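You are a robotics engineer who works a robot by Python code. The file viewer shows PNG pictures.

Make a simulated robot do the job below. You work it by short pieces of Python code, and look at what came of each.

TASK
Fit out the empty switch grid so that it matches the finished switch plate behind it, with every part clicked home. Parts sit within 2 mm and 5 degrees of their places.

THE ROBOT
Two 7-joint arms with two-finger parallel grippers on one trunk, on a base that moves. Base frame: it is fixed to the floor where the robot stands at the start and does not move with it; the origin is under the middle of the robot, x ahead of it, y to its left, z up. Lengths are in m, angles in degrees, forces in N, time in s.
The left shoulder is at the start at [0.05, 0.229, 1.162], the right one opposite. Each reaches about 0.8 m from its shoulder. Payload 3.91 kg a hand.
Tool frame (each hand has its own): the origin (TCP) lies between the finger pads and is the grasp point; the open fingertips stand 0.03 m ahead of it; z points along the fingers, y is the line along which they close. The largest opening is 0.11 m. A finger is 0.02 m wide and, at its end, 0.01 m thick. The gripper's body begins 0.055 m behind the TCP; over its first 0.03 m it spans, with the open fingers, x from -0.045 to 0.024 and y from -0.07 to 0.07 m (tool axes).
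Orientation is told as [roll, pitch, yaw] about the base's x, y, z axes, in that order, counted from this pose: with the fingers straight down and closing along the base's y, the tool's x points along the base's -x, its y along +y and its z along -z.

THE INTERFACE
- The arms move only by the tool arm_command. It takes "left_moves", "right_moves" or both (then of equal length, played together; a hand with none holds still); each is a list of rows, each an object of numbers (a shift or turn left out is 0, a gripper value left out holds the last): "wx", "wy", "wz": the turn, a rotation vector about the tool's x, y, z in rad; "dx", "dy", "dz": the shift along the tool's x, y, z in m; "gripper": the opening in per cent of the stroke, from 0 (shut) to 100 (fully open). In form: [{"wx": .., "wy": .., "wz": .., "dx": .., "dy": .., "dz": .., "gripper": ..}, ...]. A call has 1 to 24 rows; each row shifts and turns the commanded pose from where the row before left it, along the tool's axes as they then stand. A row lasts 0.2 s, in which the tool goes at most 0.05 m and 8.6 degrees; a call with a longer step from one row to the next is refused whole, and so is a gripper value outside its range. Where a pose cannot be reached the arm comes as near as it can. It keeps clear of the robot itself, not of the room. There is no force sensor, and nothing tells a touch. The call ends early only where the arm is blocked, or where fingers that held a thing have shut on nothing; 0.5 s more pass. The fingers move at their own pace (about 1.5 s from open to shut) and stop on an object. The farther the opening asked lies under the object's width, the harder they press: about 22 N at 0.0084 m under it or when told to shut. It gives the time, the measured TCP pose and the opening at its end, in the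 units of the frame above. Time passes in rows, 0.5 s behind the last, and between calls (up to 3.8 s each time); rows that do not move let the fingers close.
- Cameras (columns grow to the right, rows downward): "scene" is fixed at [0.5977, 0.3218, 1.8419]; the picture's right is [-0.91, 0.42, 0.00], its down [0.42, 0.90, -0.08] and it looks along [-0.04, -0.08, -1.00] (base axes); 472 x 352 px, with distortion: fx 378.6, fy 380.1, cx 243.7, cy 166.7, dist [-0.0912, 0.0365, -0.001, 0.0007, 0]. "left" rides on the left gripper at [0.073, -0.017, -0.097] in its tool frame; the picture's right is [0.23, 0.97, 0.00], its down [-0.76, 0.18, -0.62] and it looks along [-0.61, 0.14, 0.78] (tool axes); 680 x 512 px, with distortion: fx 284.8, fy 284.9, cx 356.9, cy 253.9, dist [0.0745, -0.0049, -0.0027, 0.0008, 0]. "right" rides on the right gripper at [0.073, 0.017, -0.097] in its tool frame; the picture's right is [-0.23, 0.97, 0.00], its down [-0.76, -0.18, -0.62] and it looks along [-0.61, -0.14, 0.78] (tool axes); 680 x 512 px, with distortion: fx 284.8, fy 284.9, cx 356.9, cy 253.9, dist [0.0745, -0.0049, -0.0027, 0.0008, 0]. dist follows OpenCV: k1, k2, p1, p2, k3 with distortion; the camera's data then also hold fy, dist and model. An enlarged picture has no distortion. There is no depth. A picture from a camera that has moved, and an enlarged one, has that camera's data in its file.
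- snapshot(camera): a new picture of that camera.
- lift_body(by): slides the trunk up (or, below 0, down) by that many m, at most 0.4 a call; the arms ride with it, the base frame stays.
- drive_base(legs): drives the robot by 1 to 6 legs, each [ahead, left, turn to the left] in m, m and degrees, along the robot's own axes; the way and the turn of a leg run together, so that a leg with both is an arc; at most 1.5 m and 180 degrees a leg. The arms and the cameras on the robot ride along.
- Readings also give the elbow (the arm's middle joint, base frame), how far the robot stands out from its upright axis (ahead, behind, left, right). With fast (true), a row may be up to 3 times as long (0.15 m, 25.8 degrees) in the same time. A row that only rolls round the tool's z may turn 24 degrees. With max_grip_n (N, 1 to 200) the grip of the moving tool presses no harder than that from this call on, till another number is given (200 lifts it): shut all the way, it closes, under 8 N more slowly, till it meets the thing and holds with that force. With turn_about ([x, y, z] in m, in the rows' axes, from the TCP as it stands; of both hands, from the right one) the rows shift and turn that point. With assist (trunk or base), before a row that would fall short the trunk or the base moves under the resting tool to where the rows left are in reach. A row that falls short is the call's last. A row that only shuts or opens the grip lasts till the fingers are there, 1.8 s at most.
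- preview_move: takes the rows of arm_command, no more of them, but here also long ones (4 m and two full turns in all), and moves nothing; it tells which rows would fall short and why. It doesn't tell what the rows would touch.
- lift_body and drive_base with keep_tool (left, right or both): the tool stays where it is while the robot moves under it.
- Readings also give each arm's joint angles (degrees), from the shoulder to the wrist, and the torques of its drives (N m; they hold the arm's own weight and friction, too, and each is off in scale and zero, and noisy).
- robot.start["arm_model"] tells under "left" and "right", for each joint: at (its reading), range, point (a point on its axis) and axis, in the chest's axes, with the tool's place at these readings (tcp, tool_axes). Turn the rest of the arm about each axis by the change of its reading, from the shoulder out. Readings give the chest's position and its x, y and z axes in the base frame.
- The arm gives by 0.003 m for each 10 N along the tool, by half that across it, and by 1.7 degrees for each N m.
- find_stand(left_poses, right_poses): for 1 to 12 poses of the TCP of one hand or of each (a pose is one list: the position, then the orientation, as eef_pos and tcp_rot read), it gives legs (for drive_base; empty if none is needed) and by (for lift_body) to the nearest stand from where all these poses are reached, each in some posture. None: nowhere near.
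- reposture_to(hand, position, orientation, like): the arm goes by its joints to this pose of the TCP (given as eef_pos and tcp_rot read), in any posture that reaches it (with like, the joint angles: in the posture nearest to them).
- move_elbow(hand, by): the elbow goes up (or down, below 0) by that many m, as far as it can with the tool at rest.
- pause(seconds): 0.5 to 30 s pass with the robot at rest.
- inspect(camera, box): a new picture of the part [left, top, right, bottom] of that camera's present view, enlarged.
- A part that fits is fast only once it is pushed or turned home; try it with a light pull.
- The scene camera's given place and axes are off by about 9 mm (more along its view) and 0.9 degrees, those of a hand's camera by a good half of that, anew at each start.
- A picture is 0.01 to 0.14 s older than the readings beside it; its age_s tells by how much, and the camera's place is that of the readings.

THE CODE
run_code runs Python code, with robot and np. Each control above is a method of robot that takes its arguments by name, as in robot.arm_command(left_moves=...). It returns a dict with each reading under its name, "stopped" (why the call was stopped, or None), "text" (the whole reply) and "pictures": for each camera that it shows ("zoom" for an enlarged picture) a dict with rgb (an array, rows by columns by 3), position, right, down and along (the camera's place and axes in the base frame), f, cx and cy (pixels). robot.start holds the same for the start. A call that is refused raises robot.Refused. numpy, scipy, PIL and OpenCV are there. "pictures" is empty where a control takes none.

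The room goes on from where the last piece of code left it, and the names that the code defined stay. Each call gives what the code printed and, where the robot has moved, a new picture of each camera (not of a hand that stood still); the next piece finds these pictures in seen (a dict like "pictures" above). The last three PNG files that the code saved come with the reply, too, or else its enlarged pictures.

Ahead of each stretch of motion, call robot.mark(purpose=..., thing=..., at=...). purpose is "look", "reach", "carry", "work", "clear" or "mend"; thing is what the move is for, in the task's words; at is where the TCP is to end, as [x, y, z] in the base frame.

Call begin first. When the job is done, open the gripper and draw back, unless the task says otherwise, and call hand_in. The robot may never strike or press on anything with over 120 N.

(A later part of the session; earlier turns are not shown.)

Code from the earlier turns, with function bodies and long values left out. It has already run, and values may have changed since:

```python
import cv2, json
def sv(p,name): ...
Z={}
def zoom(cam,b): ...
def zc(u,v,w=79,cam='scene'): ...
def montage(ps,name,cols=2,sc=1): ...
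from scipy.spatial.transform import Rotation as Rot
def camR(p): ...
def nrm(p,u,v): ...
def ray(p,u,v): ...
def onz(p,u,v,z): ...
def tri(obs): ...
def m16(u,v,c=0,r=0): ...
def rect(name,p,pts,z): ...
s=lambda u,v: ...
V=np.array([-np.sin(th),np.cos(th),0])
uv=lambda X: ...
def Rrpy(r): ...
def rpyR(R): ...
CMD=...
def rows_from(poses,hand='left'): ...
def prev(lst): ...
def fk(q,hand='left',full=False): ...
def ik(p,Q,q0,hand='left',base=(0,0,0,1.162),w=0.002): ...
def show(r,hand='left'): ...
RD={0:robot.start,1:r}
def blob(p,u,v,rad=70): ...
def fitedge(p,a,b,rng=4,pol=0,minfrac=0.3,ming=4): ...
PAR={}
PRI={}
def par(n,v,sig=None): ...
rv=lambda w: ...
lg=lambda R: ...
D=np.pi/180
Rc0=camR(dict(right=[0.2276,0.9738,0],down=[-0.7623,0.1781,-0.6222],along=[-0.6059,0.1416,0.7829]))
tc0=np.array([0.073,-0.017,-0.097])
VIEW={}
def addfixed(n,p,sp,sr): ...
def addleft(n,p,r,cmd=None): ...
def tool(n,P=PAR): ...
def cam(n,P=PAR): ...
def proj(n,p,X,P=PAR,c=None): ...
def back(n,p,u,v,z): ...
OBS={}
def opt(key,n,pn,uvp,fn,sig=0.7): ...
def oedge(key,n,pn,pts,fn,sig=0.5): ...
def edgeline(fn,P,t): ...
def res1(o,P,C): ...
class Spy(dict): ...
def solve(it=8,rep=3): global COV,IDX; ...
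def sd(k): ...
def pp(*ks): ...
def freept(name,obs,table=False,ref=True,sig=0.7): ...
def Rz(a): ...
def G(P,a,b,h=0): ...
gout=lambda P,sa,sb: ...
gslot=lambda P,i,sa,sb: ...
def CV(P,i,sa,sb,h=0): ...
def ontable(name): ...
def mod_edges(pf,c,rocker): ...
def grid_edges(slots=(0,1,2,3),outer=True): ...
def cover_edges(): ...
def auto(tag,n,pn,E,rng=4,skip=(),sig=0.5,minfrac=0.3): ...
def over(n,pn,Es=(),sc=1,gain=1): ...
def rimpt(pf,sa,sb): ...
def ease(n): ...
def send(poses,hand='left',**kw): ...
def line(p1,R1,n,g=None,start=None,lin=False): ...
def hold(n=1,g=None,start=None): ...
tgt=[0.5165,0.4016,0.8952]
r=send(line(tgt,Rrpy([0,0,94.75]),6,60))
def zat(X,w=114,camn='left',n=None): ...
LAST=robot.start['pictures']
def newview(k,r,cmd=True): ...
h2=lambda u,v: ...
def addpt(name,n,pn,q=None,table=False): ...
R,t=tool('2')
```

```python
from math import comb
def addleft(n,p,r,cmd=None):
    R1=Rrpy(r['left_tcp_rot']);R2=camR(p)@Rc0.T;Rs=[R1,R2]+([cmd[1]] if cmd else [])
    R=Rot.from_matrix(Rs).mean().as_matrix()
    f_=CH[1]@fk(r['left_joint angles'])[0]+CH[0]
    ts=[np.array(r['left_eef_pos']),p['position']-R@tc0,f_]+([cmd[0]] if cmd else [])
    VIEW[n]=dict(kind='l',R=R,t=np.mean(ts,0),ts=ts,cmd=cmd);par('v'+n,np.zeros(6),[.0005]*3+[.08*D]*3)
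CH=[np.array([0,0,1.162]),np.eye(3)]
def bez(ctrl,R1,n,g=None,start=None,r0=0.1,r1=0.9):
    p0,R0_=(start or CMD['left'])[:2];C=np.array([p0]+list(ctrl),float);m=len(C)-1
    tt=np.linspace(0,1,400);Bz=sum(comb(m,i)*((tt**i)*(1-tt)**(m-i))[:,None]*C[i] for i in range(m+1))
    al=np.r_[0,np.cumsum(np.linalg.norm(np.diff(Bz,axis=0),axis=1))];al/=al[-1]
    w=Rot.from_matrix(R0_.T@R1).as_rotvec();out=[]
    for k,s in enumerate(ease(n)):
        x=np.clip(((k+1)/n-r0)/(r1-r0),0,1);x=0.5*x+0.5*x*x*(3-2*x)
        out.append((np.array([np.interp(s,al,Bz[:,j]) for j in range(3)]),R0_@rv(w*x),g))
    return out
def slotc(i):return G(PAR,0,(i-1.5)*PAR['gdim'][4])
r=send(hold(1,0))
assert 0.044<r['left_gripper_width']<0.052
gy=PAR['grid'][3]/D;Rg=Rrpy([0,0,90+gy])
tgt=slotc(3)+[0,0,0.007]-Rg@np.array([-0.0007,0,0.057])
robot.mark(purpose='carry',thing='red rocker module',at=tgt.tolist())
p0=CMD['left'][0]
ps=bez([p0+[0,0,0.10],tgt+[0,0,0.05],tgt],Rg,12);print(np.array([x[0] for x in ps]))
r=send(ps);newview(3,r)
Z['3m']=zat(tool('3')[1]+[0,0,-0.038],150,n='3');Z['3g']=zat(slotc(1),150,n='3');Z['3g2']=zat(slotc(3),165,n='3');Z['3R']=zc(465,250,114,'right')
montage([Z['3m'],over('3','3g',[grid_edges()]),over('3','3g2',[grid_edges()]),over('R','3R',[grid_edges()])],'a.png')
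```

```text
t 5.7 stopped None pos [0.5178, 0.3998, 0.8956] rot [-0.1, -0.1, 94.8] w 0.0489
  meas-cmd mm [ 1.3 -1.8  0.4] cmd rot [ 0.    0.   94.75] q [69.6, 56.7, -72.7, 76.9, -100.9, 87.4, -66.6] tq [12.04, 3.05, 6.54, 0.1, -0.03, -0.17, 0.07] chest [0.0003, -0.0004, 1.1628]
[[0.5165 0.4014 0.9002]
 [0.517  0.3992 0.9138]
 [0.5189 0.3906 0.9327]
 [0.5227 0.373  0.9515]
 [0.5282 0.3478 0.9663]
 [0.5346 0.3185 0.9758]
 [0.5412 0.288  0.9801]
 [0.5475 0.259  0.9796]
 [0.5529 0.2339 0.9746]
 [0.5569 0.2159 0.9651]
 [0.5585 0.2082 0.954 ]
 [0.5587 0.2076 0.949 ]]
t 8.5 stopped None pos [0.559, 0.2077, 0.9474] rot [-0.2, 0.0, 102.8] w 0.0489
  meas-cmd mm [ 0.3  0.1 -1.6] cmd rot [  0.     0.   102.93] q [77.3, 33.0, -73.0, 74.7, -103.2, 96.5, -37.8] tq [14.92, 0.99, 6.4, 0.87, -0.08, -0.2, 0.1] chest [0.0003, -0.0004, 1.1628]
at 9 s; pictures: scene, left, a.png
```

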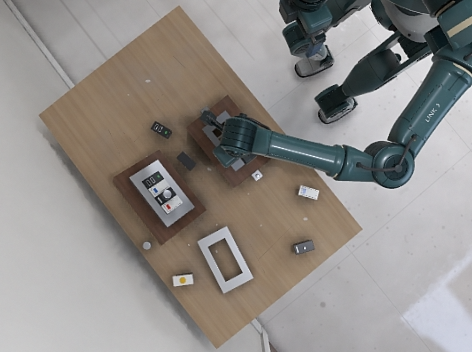

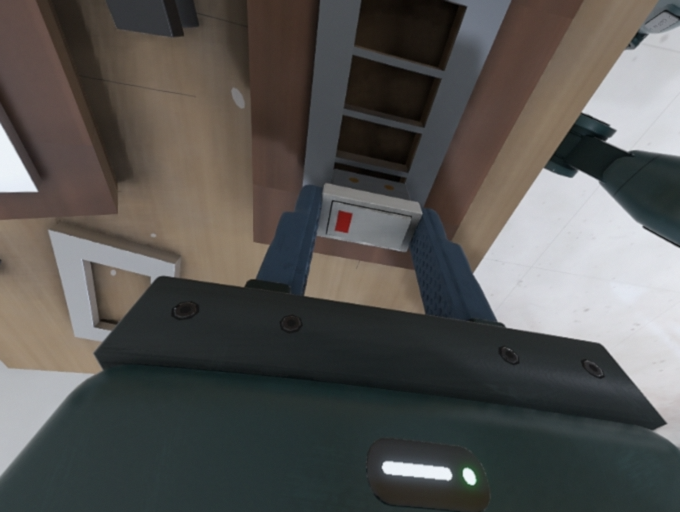

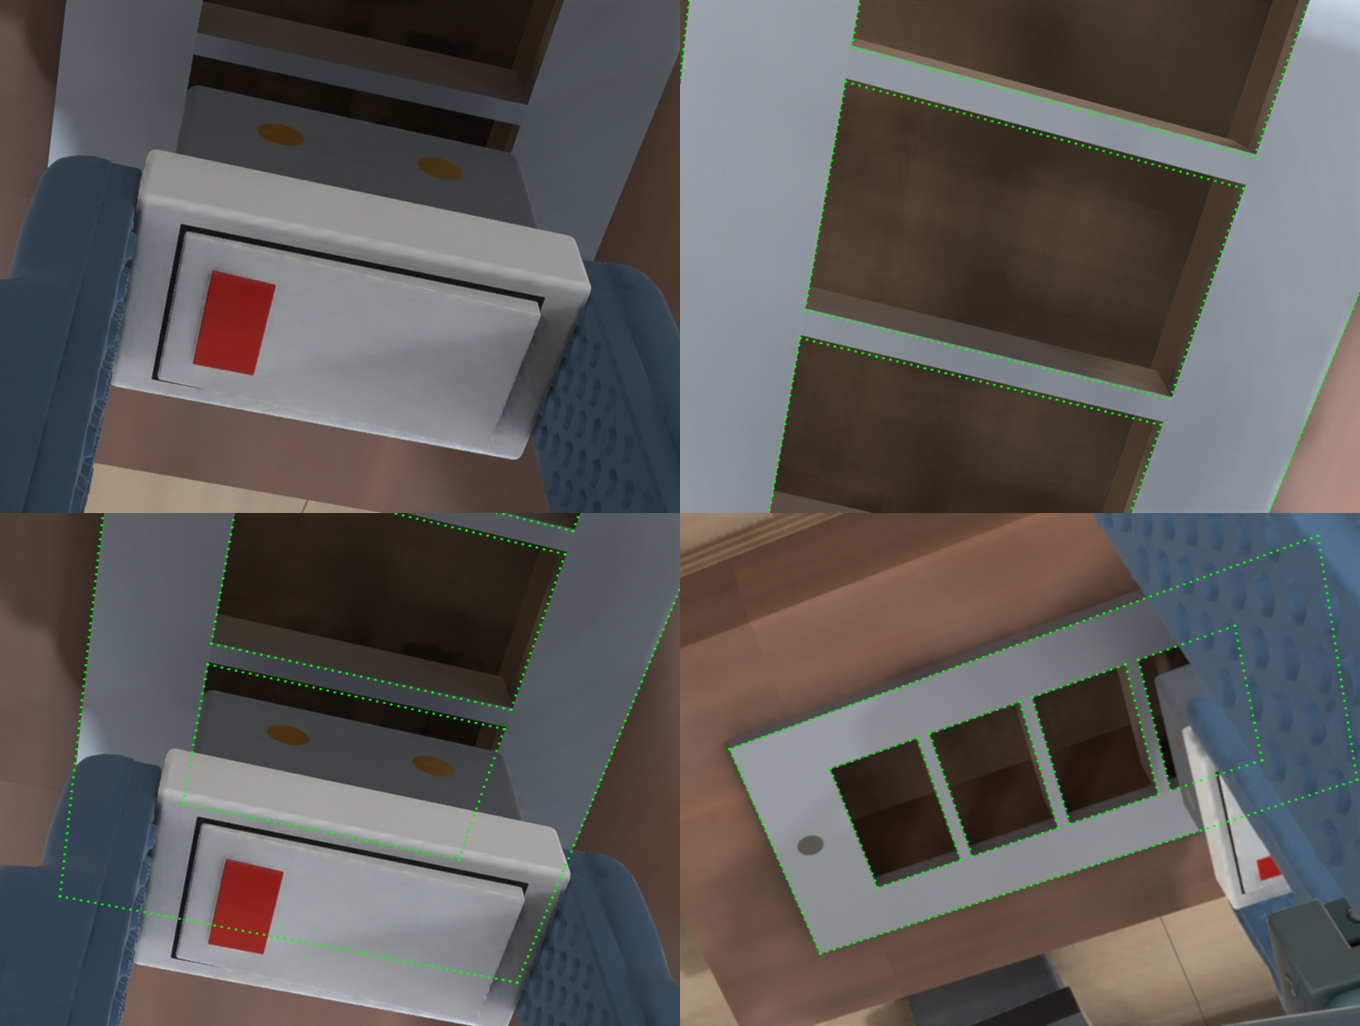

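```python
RMT=np.array([[0,-1,0],[-1,0,0],[0,0,-1.]])  # module axes in tool frame
def held(hn,n,flip=False):
    def f(P):
        R,t=tool(n,P);x=P[hn];return R@rv(x[3:])@RMT@(np.diag([-1.,-1,1]) if flip else np.eye(3)),t+R@x[:3]
    return f
def carried(name,pt,pf):
    def f(P):
        R0_,t0=ontable(name)(P);R,t=pf(P);return t+R@R0_.T@(P[pt]-t0)
    return f
def rel(pf,i,P=PAR):
    R,t=pf(P);Q=Rz(P['grid'][3]);Rr=Q.T@R
    if Rr[0,0]<0:Rr=Rr@np.diag([-1.,-1,1])
    return np.r_[Q.T@(t-G(P,0,(i-1.5)*P['gdim'][4]))*1000,Rot.from_matrix(Rr).as_rotvec()/D]
def withsd(f):
    y=f();J=np.zeros((len(y),len(COV)))
    for k in IDX:
        for j in range(len(PAR[k])):
            PAR[k][j]+=1e-6;J[:,IDX[k][j]]=(f()-y)/1e-6;PAR[k][j]-=1e-6
    print(y.round(2),'+-',np.sqrt(np.diag(J@COV@J.T)).round(2));return y
par('h3',[-0.0007,0,0.057,0,0,0]);pf=held('h3','3')
for pt,q in [('redm',(234,322)),('ro1',(440,168)),('ro2',(280,134))]:opt(pt,'3','3m',blob(Z['3m'],*q),carried('red',pt,pf))
for q,sa,sb in [((181,224),1,-1),((152,378),1,1),((545,297),-1,-1)]:opt(('red','rim',sa,sb),'3','3m',q,rimpt(pf,sa,sb),1.5)
auto('g','3','3g',grid_edges(),5);solve(4)
for rng in(4,3):
    auto('g','3','3g',grid_edges(),rng);auto('g','3','3g2',grid_edges(),rng,skip=[('go',1),('gs',3,1),('gs',3,0),('gs',3,2)])
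    auto('g','R','3R',grid_edges(),rng,skip=[('go',1),('gs',3,1),('gs',3,2)])
    auto('red','3','3m',mod_edges(pf,cam('3')[1],0),rng,sig=.7);auto('red','R','3R',mod_edges(pf,cam('R')[1],0),rng,sig=.7,minfrac=.25)
    solve(4)
pp('ext','mdim','grid','gdim','h3');e=withsd(lambda:rel(pf,3))
print(tool('3')[1],VIEW['3']['ts'],rpyR(tool('3')[0]))
montage([over('3','3m',[mod_edges(pf,cam('3')[1],0)],gain=1.5),over('R','3R',[mod_edges(pf,cam('R')[1],0),grid_edges()],3)[380:380+513,1200:1880]],'a.png')
```

```text
n 584 117 med 0.25 bad 2
   (('red', ('bd', 2, 1, -1)), '0', 'L1') [-2.9 -3.5]
   (('blue', ('bd', 0, -1, -1)), 'R', 'R4') [3.1 3.4]
n 664 117 med 0.26 bad 2
   (('red', ('bd', 2, 1, -1)), '0', 'L1') [-2.9 -3.5]
   (('blue', ('bd', 0, -1, -1)), 'R', 'R4') [2.9 3.3]
n 666 117 med 0.27 bad 3
   (('red', ('bd', 2, 1, -1)), '0', 'L1') [-2.9 -3.5]
   (('blue', ('bd', 0, -1, -1)), 'R', 'R4') [3.  3.3]
   (('red', ('fl', 1, 1, 1)), '3', '3m') [ 3.1 -3.8]
ext [ 1.06 -5.26 -4.85  2.58  2.42  8.31] +- [0.38 0.22 0.71 0.95 0.98 1.32]
mdim [24.99 12.51 21.85 10.77 24.03 36.06] +- [0.05 0.03 0.05 0.04 0.09 0.12]
grid [567.06 171.   885.11 225.78] +- [0.4  0.49 0.74 1.46]
gdim [39.   70.03 22.17 11.2  25.35] +- [0.07 0.13 0.04 0.02 0.04]
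h3 [-1.08 -0.01 56.94 -0.79  5.23  0.22] +- [0.32 0.13 0.67 2.12 2.56 2.07]
[ 0.35  0.61  6.2  -0.26 -0.06 -0.18] +- [0.06 0.07 0.12 0.15 0.14 0.09]
[0.5589 0.2076 0.9482] [array([0.559 , 0.2077, 0.9474]), array([0.5585, 0.2067, 0.9481]), array([0.5591, 0.208 , 0.9485]), array([0.5587, 0.2076, 0.949 ])] [ -0.1025  -0.0411 102.7668]
at 9 s; pictures: a.png
```

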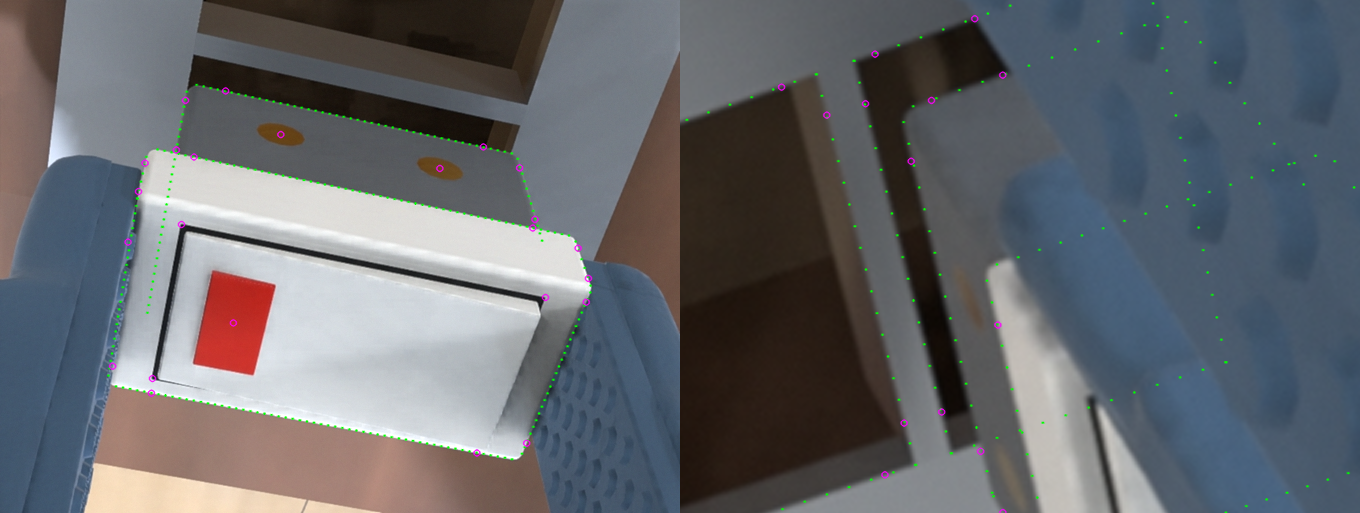

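```python
def corrected(e,zt_,hn,rot=True,k=1.0):
    Q=Rz(PAR['grid'][3]);p,R=CMD['left'][:2];tip=p+R@PAR[hn][:3]
    R1=rv(-Q@e[3:]*D)@R if rot else R
    tip=tip+Q@np.array([-k*e[0],-k*e[1],zt_-e[2]])/1000
    return tip-R1@PAR[hn][:3],R1
def track(k,r,nm,hn,i,flip=False,cmd=True,right=True,own=False):
    newview(k,r,cmd);n=str(k)
    if own: par('h'+n,PAR[hn],[.001]*3+[1*D]*3);hn='h'+n
    pf=held(hn,n,flip)
    Z[n+'m']=zat(tool(n)[1]+[0,0,-0.045],165,n=n);Z[n+'g']=zat(slotc(i-1.6),200,n=n)
    if right:Z[n+'R']=zc(465,250,114,'right')
    sk=[('go',1),('gs',i,1),('gs',i,0),('gs',i,2)];sl=range(i+1)
    for rng in(9,4,3):
        auto('g',n,n+'g',grid_edges(sl),rng,skip=sk+([('gs',i,3)] if rng>4 else []))
        if rng<9:auto('g',n,n+'m',grid_edges(sl),rng,skip=sk)
        auto(nm,n,n+'m',mod_edges(pf,cam(n)[1],0),rng if own else 3,sig=.7,skip=[k_ for k_ in mod_edges(pf,cam(n)[1],0) if k_[1]==1])
        if right and rng<9:auto(nm,'R',n+'R',mod_edges(pf,cam('R')[1],0),2,sig=.7,minfrac=.25)
        solve(3,rep=4)
    e=withsd(lambda:rel(pf,i));print('tool',tool(n)[1],'-cmd mm',(1000*(tool(n)[1]-CMD['left'][0])).round(2),rpyR(tool(n)[0]));pp(hn)
    ims=[over(n,n+'m',[mod_edges(pf,cam(n)[1],0)],gain=1.5),over(n,n+'g',[grid_edges(sl)],gain=1.5),over(n,n+'m',[],gain=2)]
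    if right:ims.append(over('R',n+'R',[mod_edges(pf,cam('R')[1],0)]))
    montage(ims,'a.png');return e
p1,R1=corrected(e,1.0,'h3')
robot.mark(purpose='carry',thing='red rocker module',at=(p1-[0,0,0.025]).tolist())
r=send(line(p1,R1,2));e=track(4,r,'red','h3',3)
```

```text
t 9.4 stopped None pos [0.5591, 0.2062, 0.9429] rot [0.1, -0.4, 103.2] w 0.0489
  meas-cmd mm [ 0.5 -0.4 -0.9] cmd rot [  0.06  -0.26 103.12] q [76.9, 32.7, -73.3, 74.4, -103.3, 96.3, -37.5] tq [14.64, 1.02, 6.33, 0.58, -0.16, -0.24, 0.13] chest [0.0003, -0.0004, 1.1627]
n 708 123 med 0.28 bad 0
n 734 123 med 0.29 bad 0
n 734 123 med 0.29 bad 0
[-0.3   0.32  1.49 -0.05  0.13  0.24] +- [0.05 0.06 0.11 0.13 0.13 0.08]
tool [0.5587 0.2068 0.9435] -cmd mm [ 0.08  0.2  -0.35] [  0.1115  -0.2885 103.1925]
h3 [-1.13 -0.01 57.08 -0.4   5.91  0.33] +- [0.31 0.12 0.66 1.87 2.14 1.78]
at 9 s; pictures: scene, left, a.png
```

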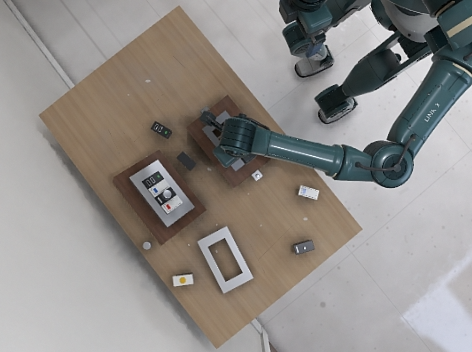

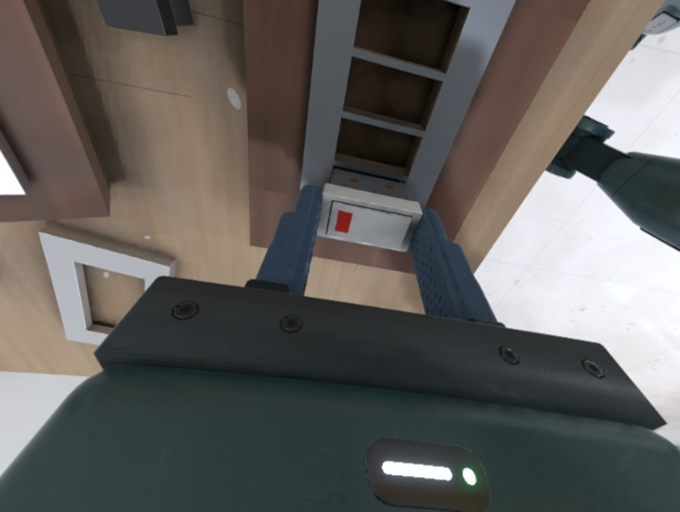

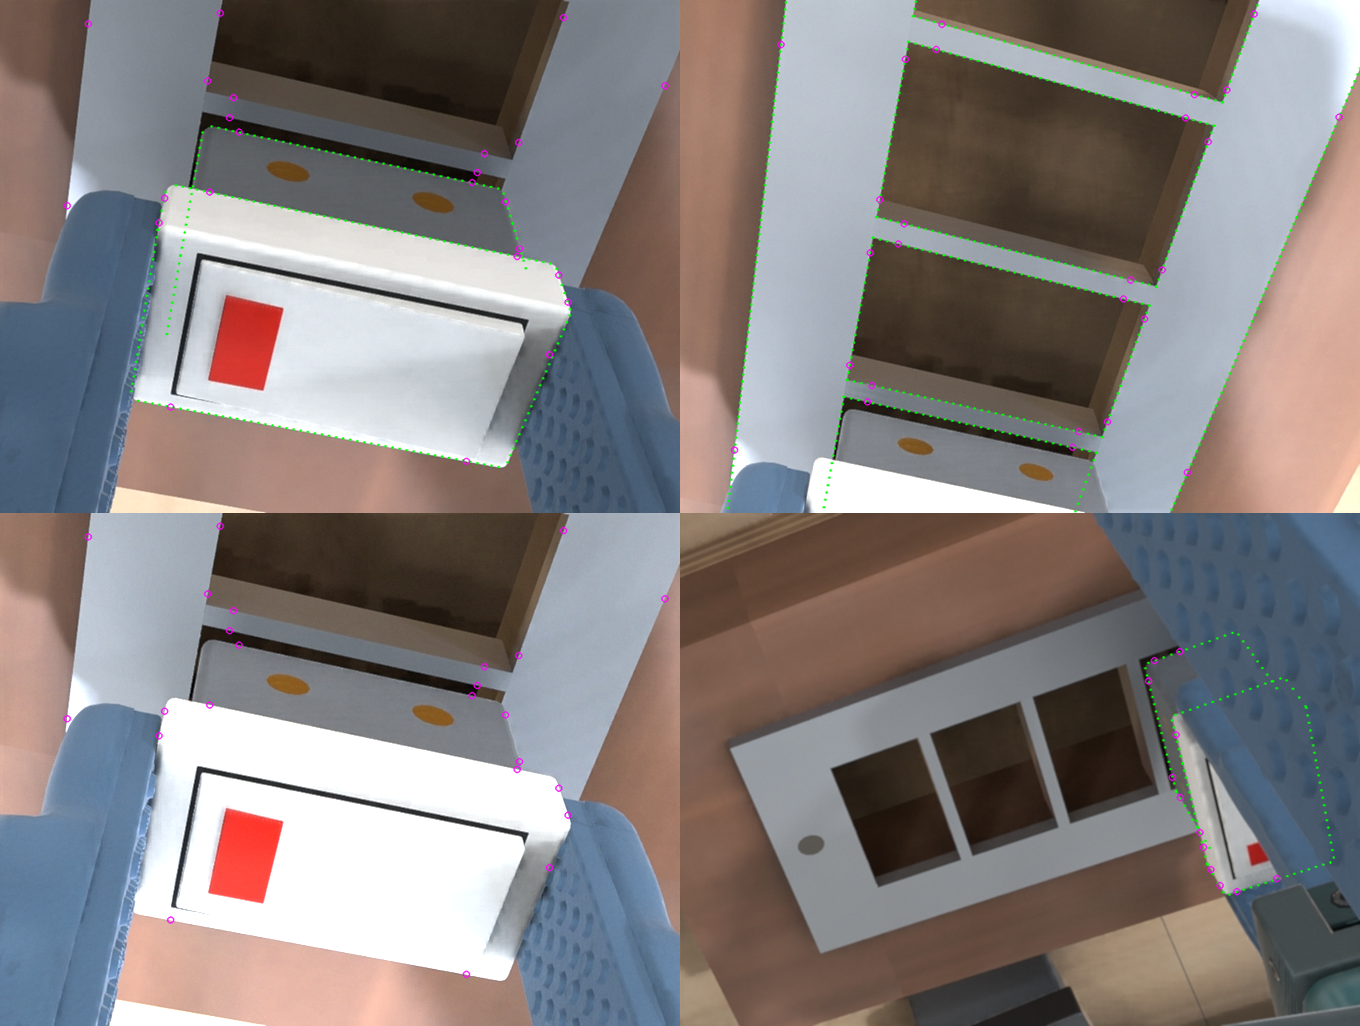

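```python
e2=e.copy();e2[3:]*=0.5
p1,R1=corrected(e2,0.3,'h3',k=0.85);ps=line(p1,R1,1);ps+=line(p1-[0,0,0.0053],R1,2,start=ps[-1])
r=send(ps);e=track(5,r,'red','h3',3,cmd=False,own=True)
```

```text
t 10.2 stopped None pos [0.5602, 0.2071, 0.9365] rot [0.0, -0.3, 103.2] w 0.0489
  meas-cmd mm [ 1.4  0.7 -0.8] cmd rot [ -0.01  -0.28 103.  ] q [76.3, 32.7, -73.5, 74.2, -103.6, 95.6, -37.6] tq [14.6, 0.63, 6.53, 0.48, -0.11, -0.13, 0.05] chest [0.0003, -0.0004, 1.1628]
n 782 135 med 0.31 bad 1
   (('g', ('gs', 0, 1)), '5', '5g') [12.3 12.3]
n 808 135 med 0.27 bad 0
n 810 135 med 0.28 bad 0
[-0.24  1.18 -4.54  1.95  0.4   0.36] +- [0.09 0.08 0.14 0.18 0.2  0.12]
tool [0.5589 0.2067 0.9372] -cmd mm [ 0.07  0.31 -0.15] [  0.0619  -0.294  103.1229]
h5 [ -2.08   0.13  56.89  -5.88 -28.88  -3.05] +- [0.27 0.14 0.54 3.38 3.16 2.4 ]
at 10 s; pictures: scene, left, a.png
```

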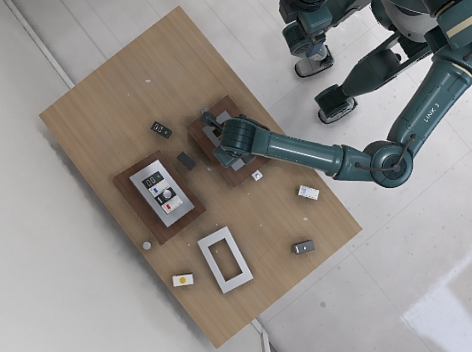

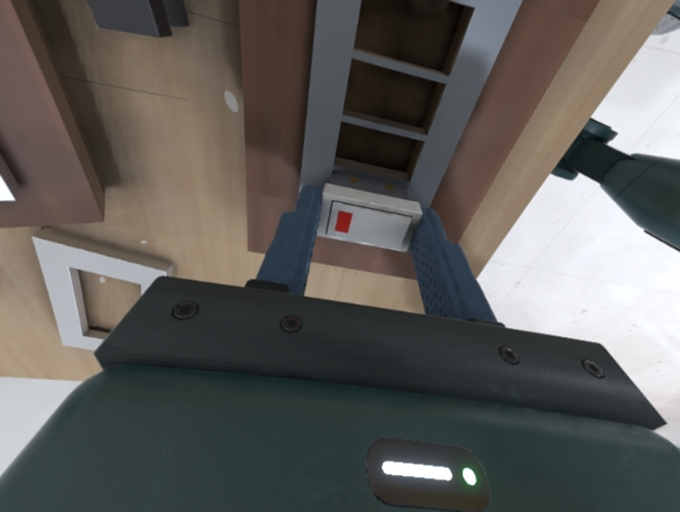

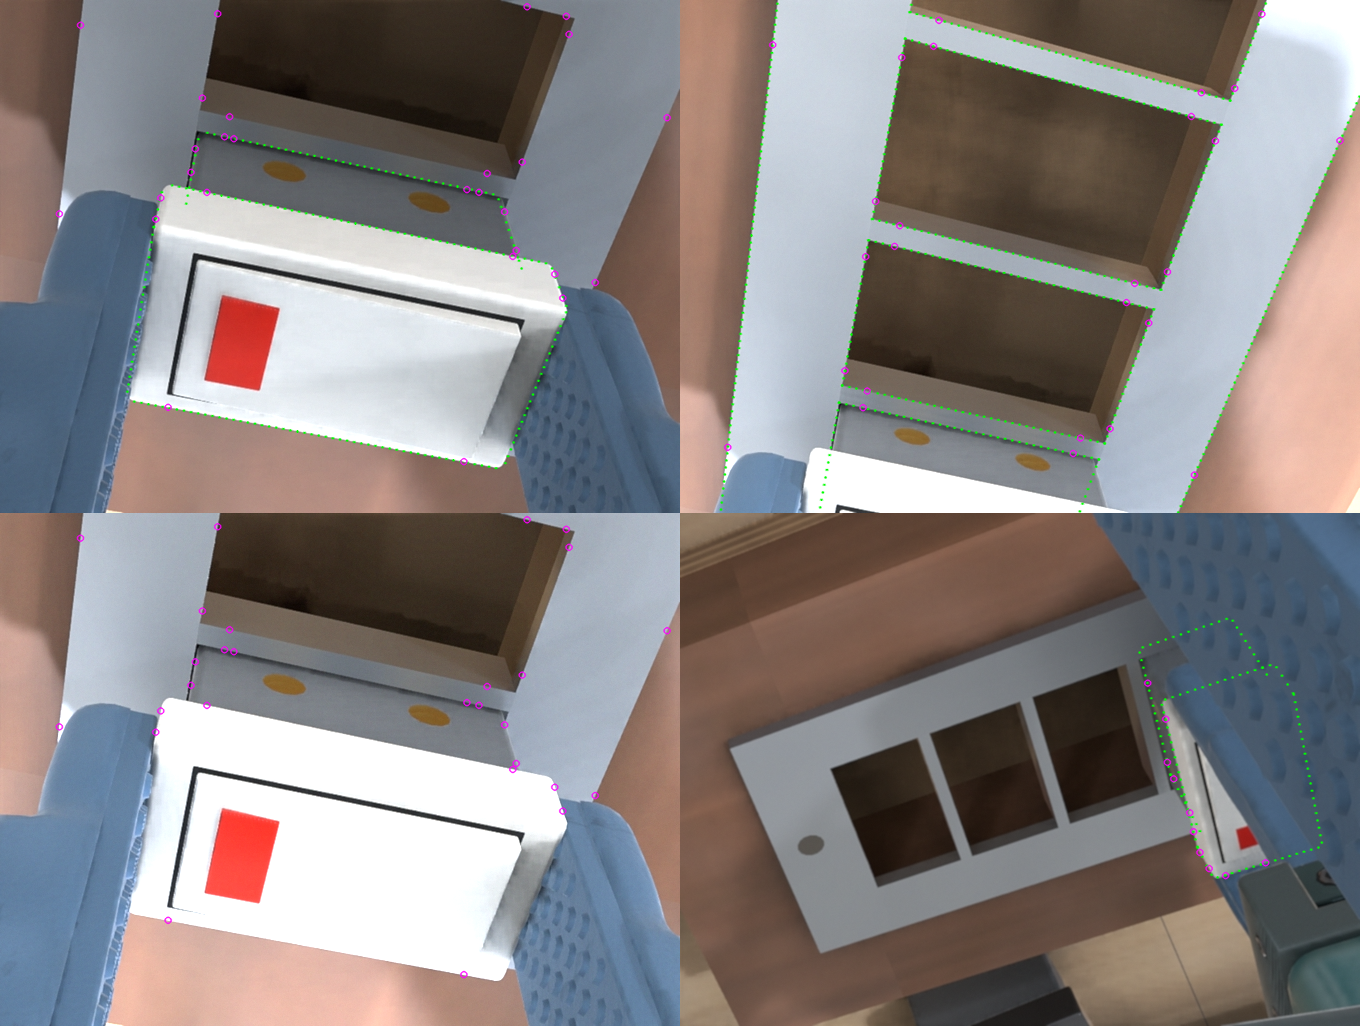

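```python
def dropview(n,extra=()):
    for k in [k for k in OBS if k[1]==n or k[2]==n+'R']:OBS.pop(k)
    for k in ['v'+n,'h'+n]+list(extra):PAR.pop(k,None);PRI.pop(k,None)
dropview('5')
MARK=dict(red='redm',blue='bluem',dim='dimm',usb='usbm')
def track(k,r,nm,hn,i,flip=False,cmd=True,right=True,inside=False):
    newview(k,r,cmd and not inside);n=str(k)
    if inside: par('h'+n,PAR[hn],[.0003,.0001,.002,.2*D,.5*D,.2*D]);hn='h'+n
    pf=held(hn,n,flip)
    Z[n+'m']=zat(tool(n)[1]+[0,0,-0.045],165,n=n);Z[n+'g']=zat(slotc(i-1.6),220,n=n)
    if right:Z[n+'R']=zc(465,250,114,'right')
    sk=[('go',1),('gs',i,1),('gs',i,0),('gs',i,2)]+([('gs',i,3),('gs',i-1,1)] if inside else []);sl=range(i+1)
    ME=lambda v:{k_:f for k_,f in mod_edges(pf,cam(v)[1],0).items() if not(inside and k_[0]=='bd') and not(v!='R' and k_[1]==1)}
    fn=carried(nm,MARK[nm],pf);opt(MARK[nm],n,n+'m',blob(Z[n+'m'],*proj(n,Z[n+'m'],fn(PAR))),fn)
    for rng in(9,4,3):
        auto('g',n,n+'g',grid_edges(sl),rng,skip=sk+([('gs',i,3)] if rng>4 else []))
        if rng<9:auto('g',n,n+'m',grid_edges(sl),rng,skip=sk)
        auto(nm,n,n+'m',ME(n),rng if inside else 3,sig=.7)
        if right and rng<9:auto(nm,'R',n+'R',ME('R'),2,sig=.7,minfrac=.25)
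        solve(3,rep=4)
    e=withsd(lambda:rel(pf,i));print('tool',tool(n)[1],'-cmd mm',(1000*(tool(n)[1]-CMD['left'][0])).round(2),rpyR(tool(n)[0]));pp(hn)
    ims=[over(n,n+'m',[ME(n)],gain=1.5),over(n,n+'g',[grid_edges(sl)],gain=1.5)]
    if right:ims.append(over('R',n+'R',[ME('R')]))
    montage(ims,'a.png');return e
p0=CMD['left'][0];zseat=p0[2]-0.0192
robot.mark(purpose='work',thing='red rocker module',at=[p0[0],p0[1],zseat])
ps=line([p0[0],p0[1],zseat+0.003],None,3);ps+=line([p0[0],p0[1],zseat-0.0065],None,4,start=ps[-1],lin=True)
r=send(ps);e=track(6,r,'red','h3',3,inside=True)
```

```text
t 11.8 stopped None pos [0.5594, 0.2062, 0.9175] rot [0.0, -0.2, 103.0] w 0.0489
  meas-cmd mm [ 0.6 -0.2  5.9] cmd rot [ -0.01  -0.28 103.  ] q [74.6, 32.4, -74.2, 73.4, -104.7, 93.4, -38.1] tq [9.76, -0.24, 3.68, 0.08, -0.13, -0.81, 0.12] chest [-0.0013, 0.0007, 1.1615]
n 778 135 med 0.3 bad 1
   (('g', ('gs', 0, 1)), '6', '6g') [14.4 14.3]
n 798 135 med 0.27 bad 0
n 798 135 med 0.27 bad 0
[  0.28  -0.13 -24.15  -0.13   0.     0.15] +- [0.09 0.19 0.15 0.35 0.16 0.11]
tool [0.5592 0.2066 0.9176] -cmd mm [0.41 0.19 5.96] [ -0.0529  -0.2619 103.0971]
h6 [-1.06 -0.   57.   -0.99  6.79  0.25] +- [0.22 0.08 0.54 2.44 5.95 2.06]
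at 12 s; pictures: scene, left, a.png
```

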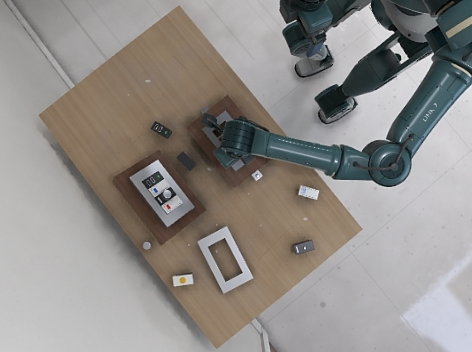

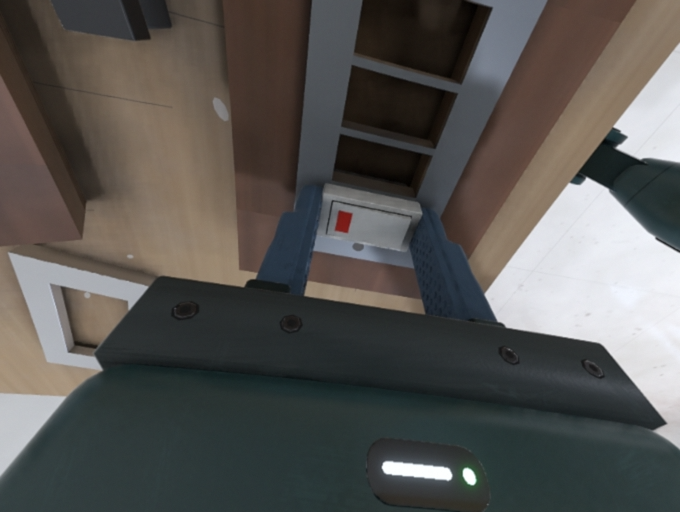

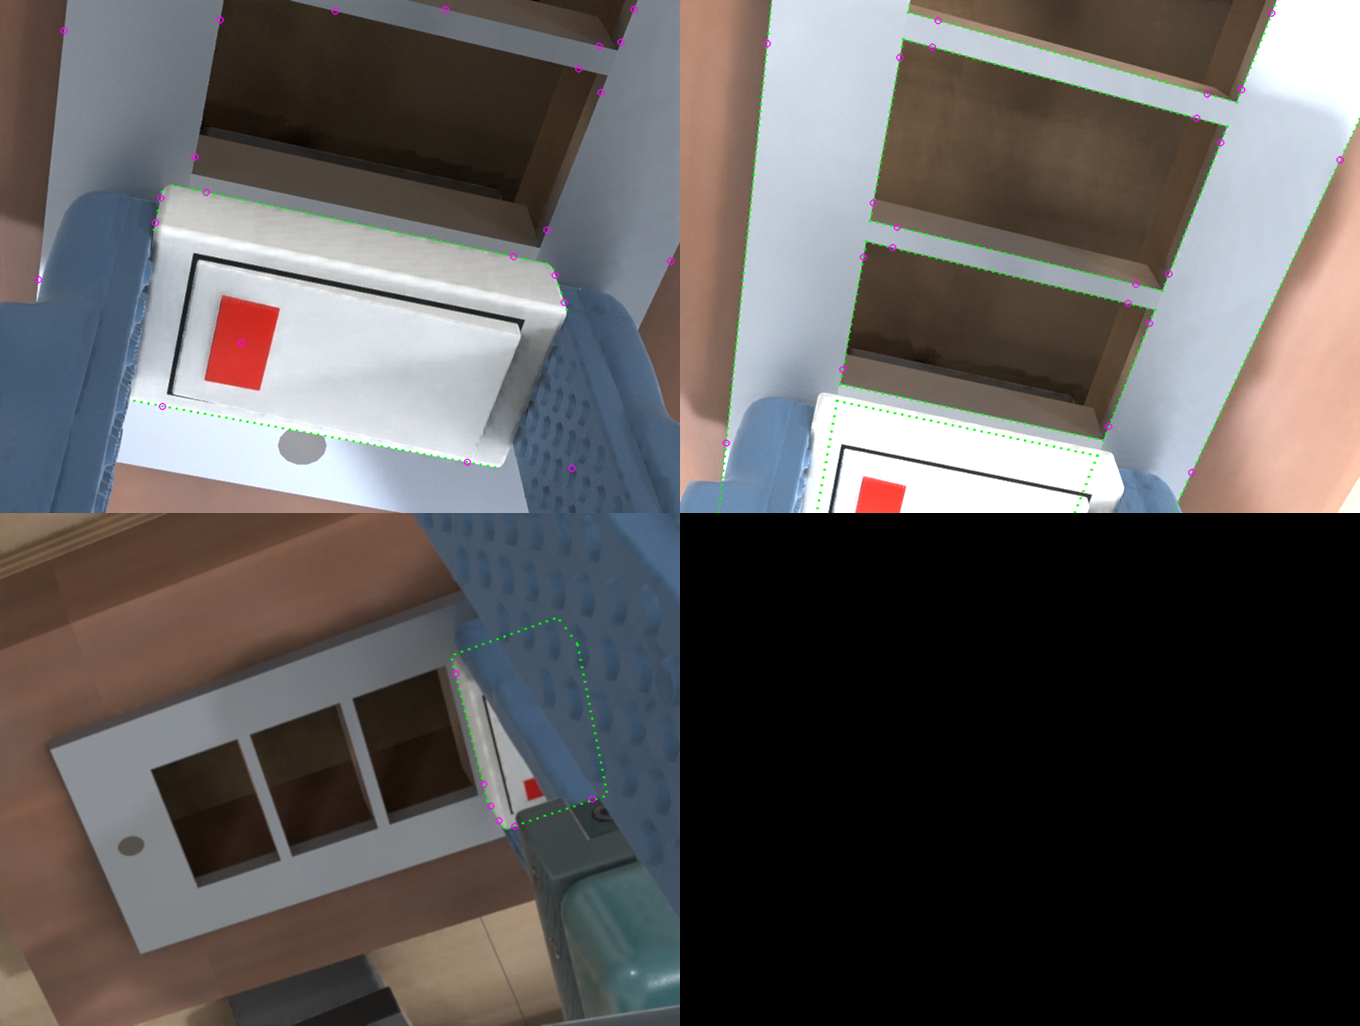

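```python
p0=CMD['left'][0]
robot.mark(purpose='work',thing='red rocker module',at=[p0[0],p0[1],0.9198])
r=send(line([p0[0],p0[1],0.9198],None,2));e=track(7,r,'red','h3',3,inside=True)
```

```text
t 12.6 stopped None pos [0.5594, 0.2062, 0.9175] rot [0.0, -0.2, 103.0] w 0.0489
  meas-cmd mm [ 0.6 -0.2 -2.3] cmd rot [ -0.01  -0.28 103.  ] q [74.7, 32.5, -74.2, 73.7, -104.7, 93.5, -37.9] tq [15.57, 0.51, 6.99, 0.4, -0.05, -0.18, 0.02] chest [-0.0002, 0.0003, 1.1612]
n 842 147 med 0.29 bad 1
   (('g', ('gs', 0, 1)), '7', '7g') [14.8 14.7]
n 860 147 med 0.27 bad 0
n 860 147 med 0.26 bad 0
[  0.27   0.13 -24.41   0.05  -0.01   0.2 ] +- [0.09 0.19 0.19 0.35 0.15 0.11]
tool [0.5592 0.2066 0.9175] -cmd mm [ 0.39  0.22 -2.27] [ -0.0715  -0.2332 103.0721]
h7 [-1.23  0.   57.08 -1.06  3.27 -0.97] +- [0.21 0.08 0.5  2.39 6.06 2.05]
at 13 s; pictures: scene, a.png
```

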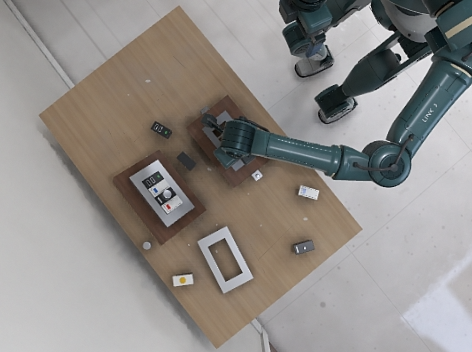

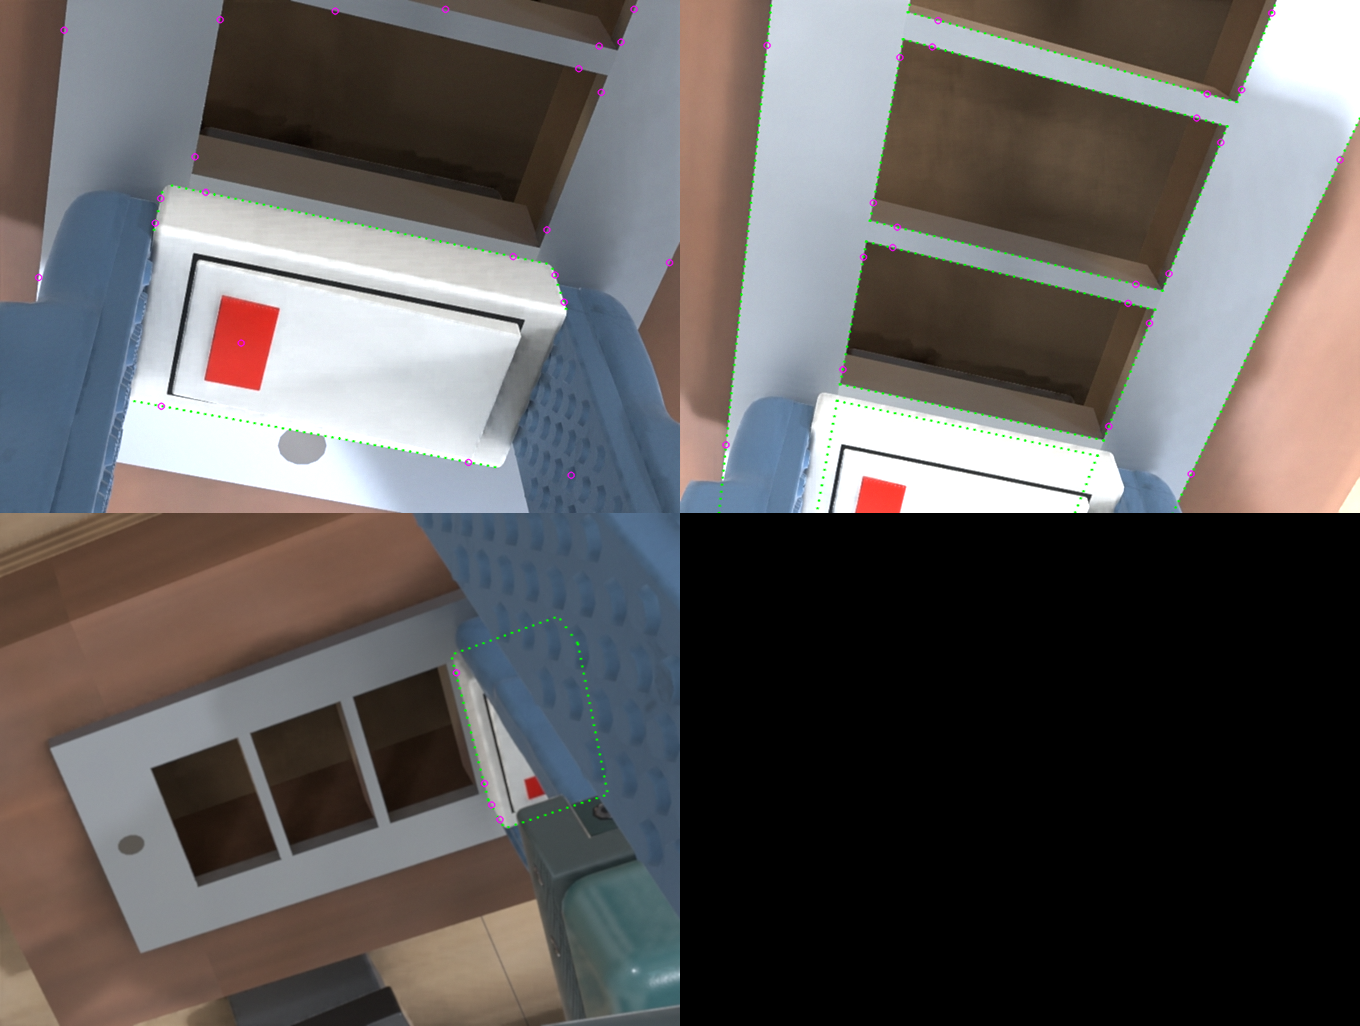

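```python
dropview('6');dropview('7');solve(3,rep=5);pp('dim','blue')
p0=CMD['left'][0]
robot.mark(purpose='clear',thing='red rocker module',at=p0.tolist())
r=send(hold(1,60))
tgt=np.array([PAR['dim'][0],PAR['dim'][1]+0.0003,0.8952]);Rt=Rrpy([0,0,90+PAR['dim'][2]/D])
robot.mark(purpose='reach',thing='dimmer module',at=tgt.tolist())
ps=bez([p0+[0,0,0.10],tgt+[0,0,0.11],tgt],Rt,13,r1=0.75)
r=send(ps);newview(8,r)
def pregrasp(n,nm,q=None):
    Z[n+'m']=zat(np.r_[PAR[nm][:2],0.866],165,n=n)
    addpt(MARK[nm],n,n+'m',q);solve(3,rep=9)
    for rng in(5,3):auto(nm,n,n+'m',mod_edges(ontable(nm),cam(n)[1],0),rng,sig=.7);solve(3,rep=4)
    R,t=tool(n);print('flange bottom centre in tool',1000*R.T@(np.r_[PAR[nm][:2],PAR['zt']+PAR['mdim'][4]]-t),'yaw',rpyR(R),90+PAR[nm][2]/D)
    montage([over(n,n+'m',[mod_edges(ontable(nm),cam(n)[1],0)],2,1.3)],'a.png',1)
Z['8m']=zat(np.r_[PAR['dim'][:2],0.866],165,n='8')
montage([over('8','8m',[mod_edges(ontable('dim'),cam('8')[1],0)],2,1.3)],'a.png',1)
```

```text
n 734 123 med 0.29 bad 0
dim [ 516.34  498.23 -176.  ] +- [0.38 0.46 3.14]
blue [ 443.46  378.18 -730.18] +- [0.3  0.37 1.6 ]
t 13.4 stopped None pos [0.5599, 0.2076, 0.9204] rot [0.0, -0.2, 103.0] w 0.0662
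  meas-cmd mm [1.1 1.2 0.6] cmd rot [ -0.01  -0.28 103.  ] q [74.9, 32.6, -74.1, 73.8, -104.6, 93.7, -37.9] tq [14.82, 0.25, 6.15, 0.41, -0.05, -0.15, 0.04] chest [-0.0003, 0.0003, 1.1614]
t 16.3 stopped None pos [0.5176, 0.4987, 0.8946] rot [-0.2, 0.3, 80.1] w 0.0662
  meas-cmd mm [ 1.3  0.2 -0.6] cmd rot [ 0.    0.   79.92] q [70.2, 59.0, -71.7, 61.4, -99.2, 86.1, -98.9] tq [11.87, 4.08, 6.06, 0.08, -0.13, -0.18, 0.08] chest [-0.0002, 0.0003, 1.1614]
at 16 s; pictures: scene, left, a.png
```

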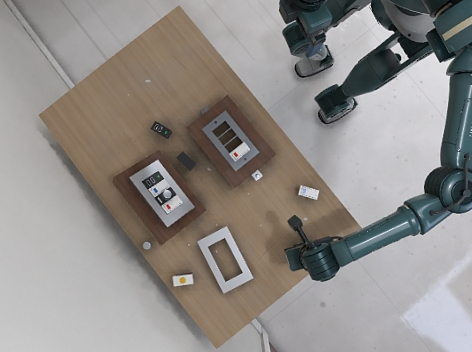

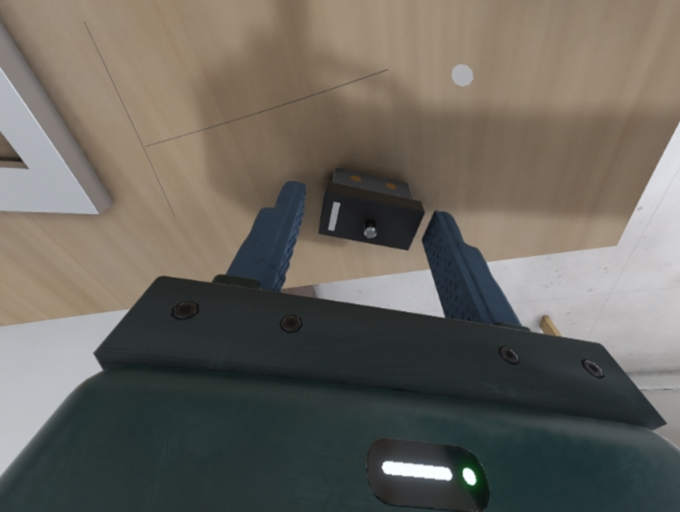

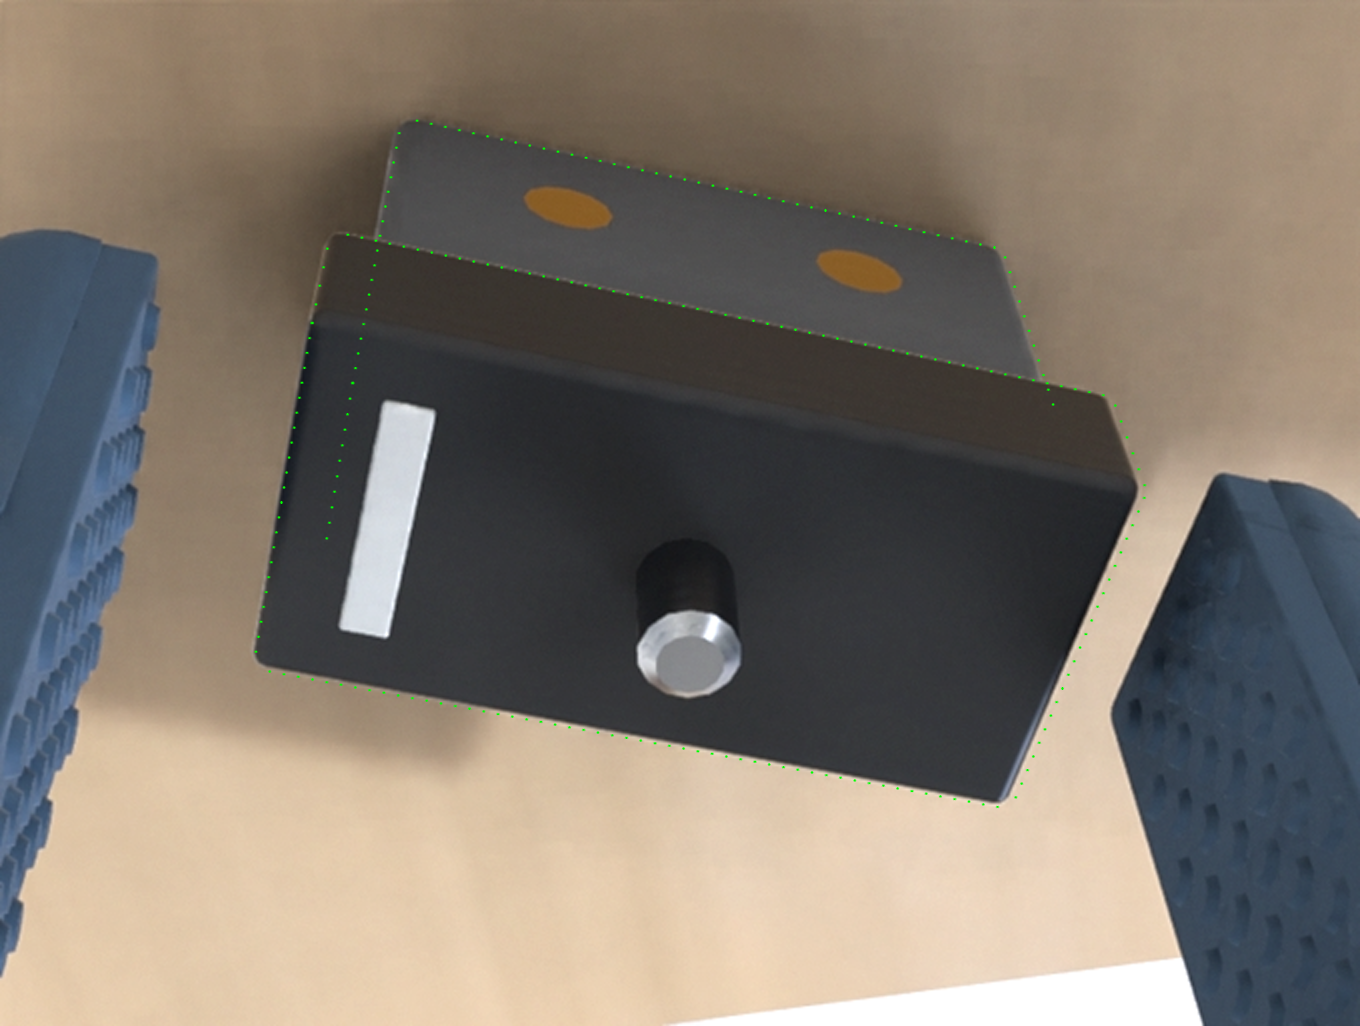

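```python
pregrasp('8','dim')
addpt('do1','8','8m');addpt('do2','8','8m')
freept('shaft',[('8','8m',*h2(690,665)),('1','1dim',299.5,379.5),('0','L1',514.5,441.5)],ref=False,sig=1.0)
Z['8s']=zc(462,75,114,'left');addpt('spot','8','8s');Z['8c']=zc(83,170,165,'left');auto('c','8','8c',cover_edges(),3,sig=.8)
solve(4,rep=4);pp('ext','dim','shaft','zt','mdim')
Z['8S']=zc(231,141,90);montage([Z['8S']],'b.png',1,2)
Rg=Rrpy([0,-0.1,90+PAR['grid'][3]/D]);R,t=tool('8');hm=R.T@(np.r_[PAR['dim'][:2],PAR['zt']]-t);hm[1]=0
tgt=slotc(2)+[0,0,0.004]-Rg@hm-0.0005*V
p0=CMD['left'][0]
ps=bez([p0+[0,0,0.12],tgt+[0,0,0.07],tgt+[0,0,0.05],tgt+[0,0,0.03],tgt],Rg,15,r1=.75)
print(np.array([Rz(PAR['grid'][3]).T@(x[0]+x[1]@hm-slotc(2))*1000 for x in ps]).round(1))
```

```text
n 742 129 med 0.29 bad 0
n 760 129 med 0.29 bad 0
n 760 129 med 0.29 bad 0
flange bottom centre in tool [-0.1382  0.8494 32.887 ] yaw [-0.0524  0.1354 80.0411] 79.84286636855785
n 776 132 med 0.27 bad 0
ext [ 1.15 -5.37 -4.92  1.96  2.19  8.34] +- [0.35 0.2  0.68 0.86 0.89 1.17]
dim [ 516.46  498.42 -177.71] +- [0.31 0.4  2.03]
shaft [516.34 498.35 883.79] +- [0.32 0.49 0.8 ]
zt [838.72] +- [0.7]
mdim [25.01 12.52 21.88 10.78 24.03 36.08] +- [0.04 0.03 0.04 0.04 0.08 0.1 ]
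[[ 23.9 318.  -41.4]
 [ 23.6 314.9 -27.6]
 [ 22.8 303.8  -8.9]
 [ 21.2 282.9   9.7]
 [ 19.1 253.9  25.4]
 [ 16.5 219.7  37.9]
 [ 13.7 182.2  47. ]
 [ 10.8 143.4  53.1]
 [  7.9 105.   56.2]
 [  5.2  68.6  56.1]
 [  2.7  35.9  52.2]
 [  0.8  10.   41.9]
 [  0.    0.   23.1]
 [  0.   -0.5   9. ]
 [  0.   -0.5   4. ]]
at 16 s; pictures: a.png, b.png
```

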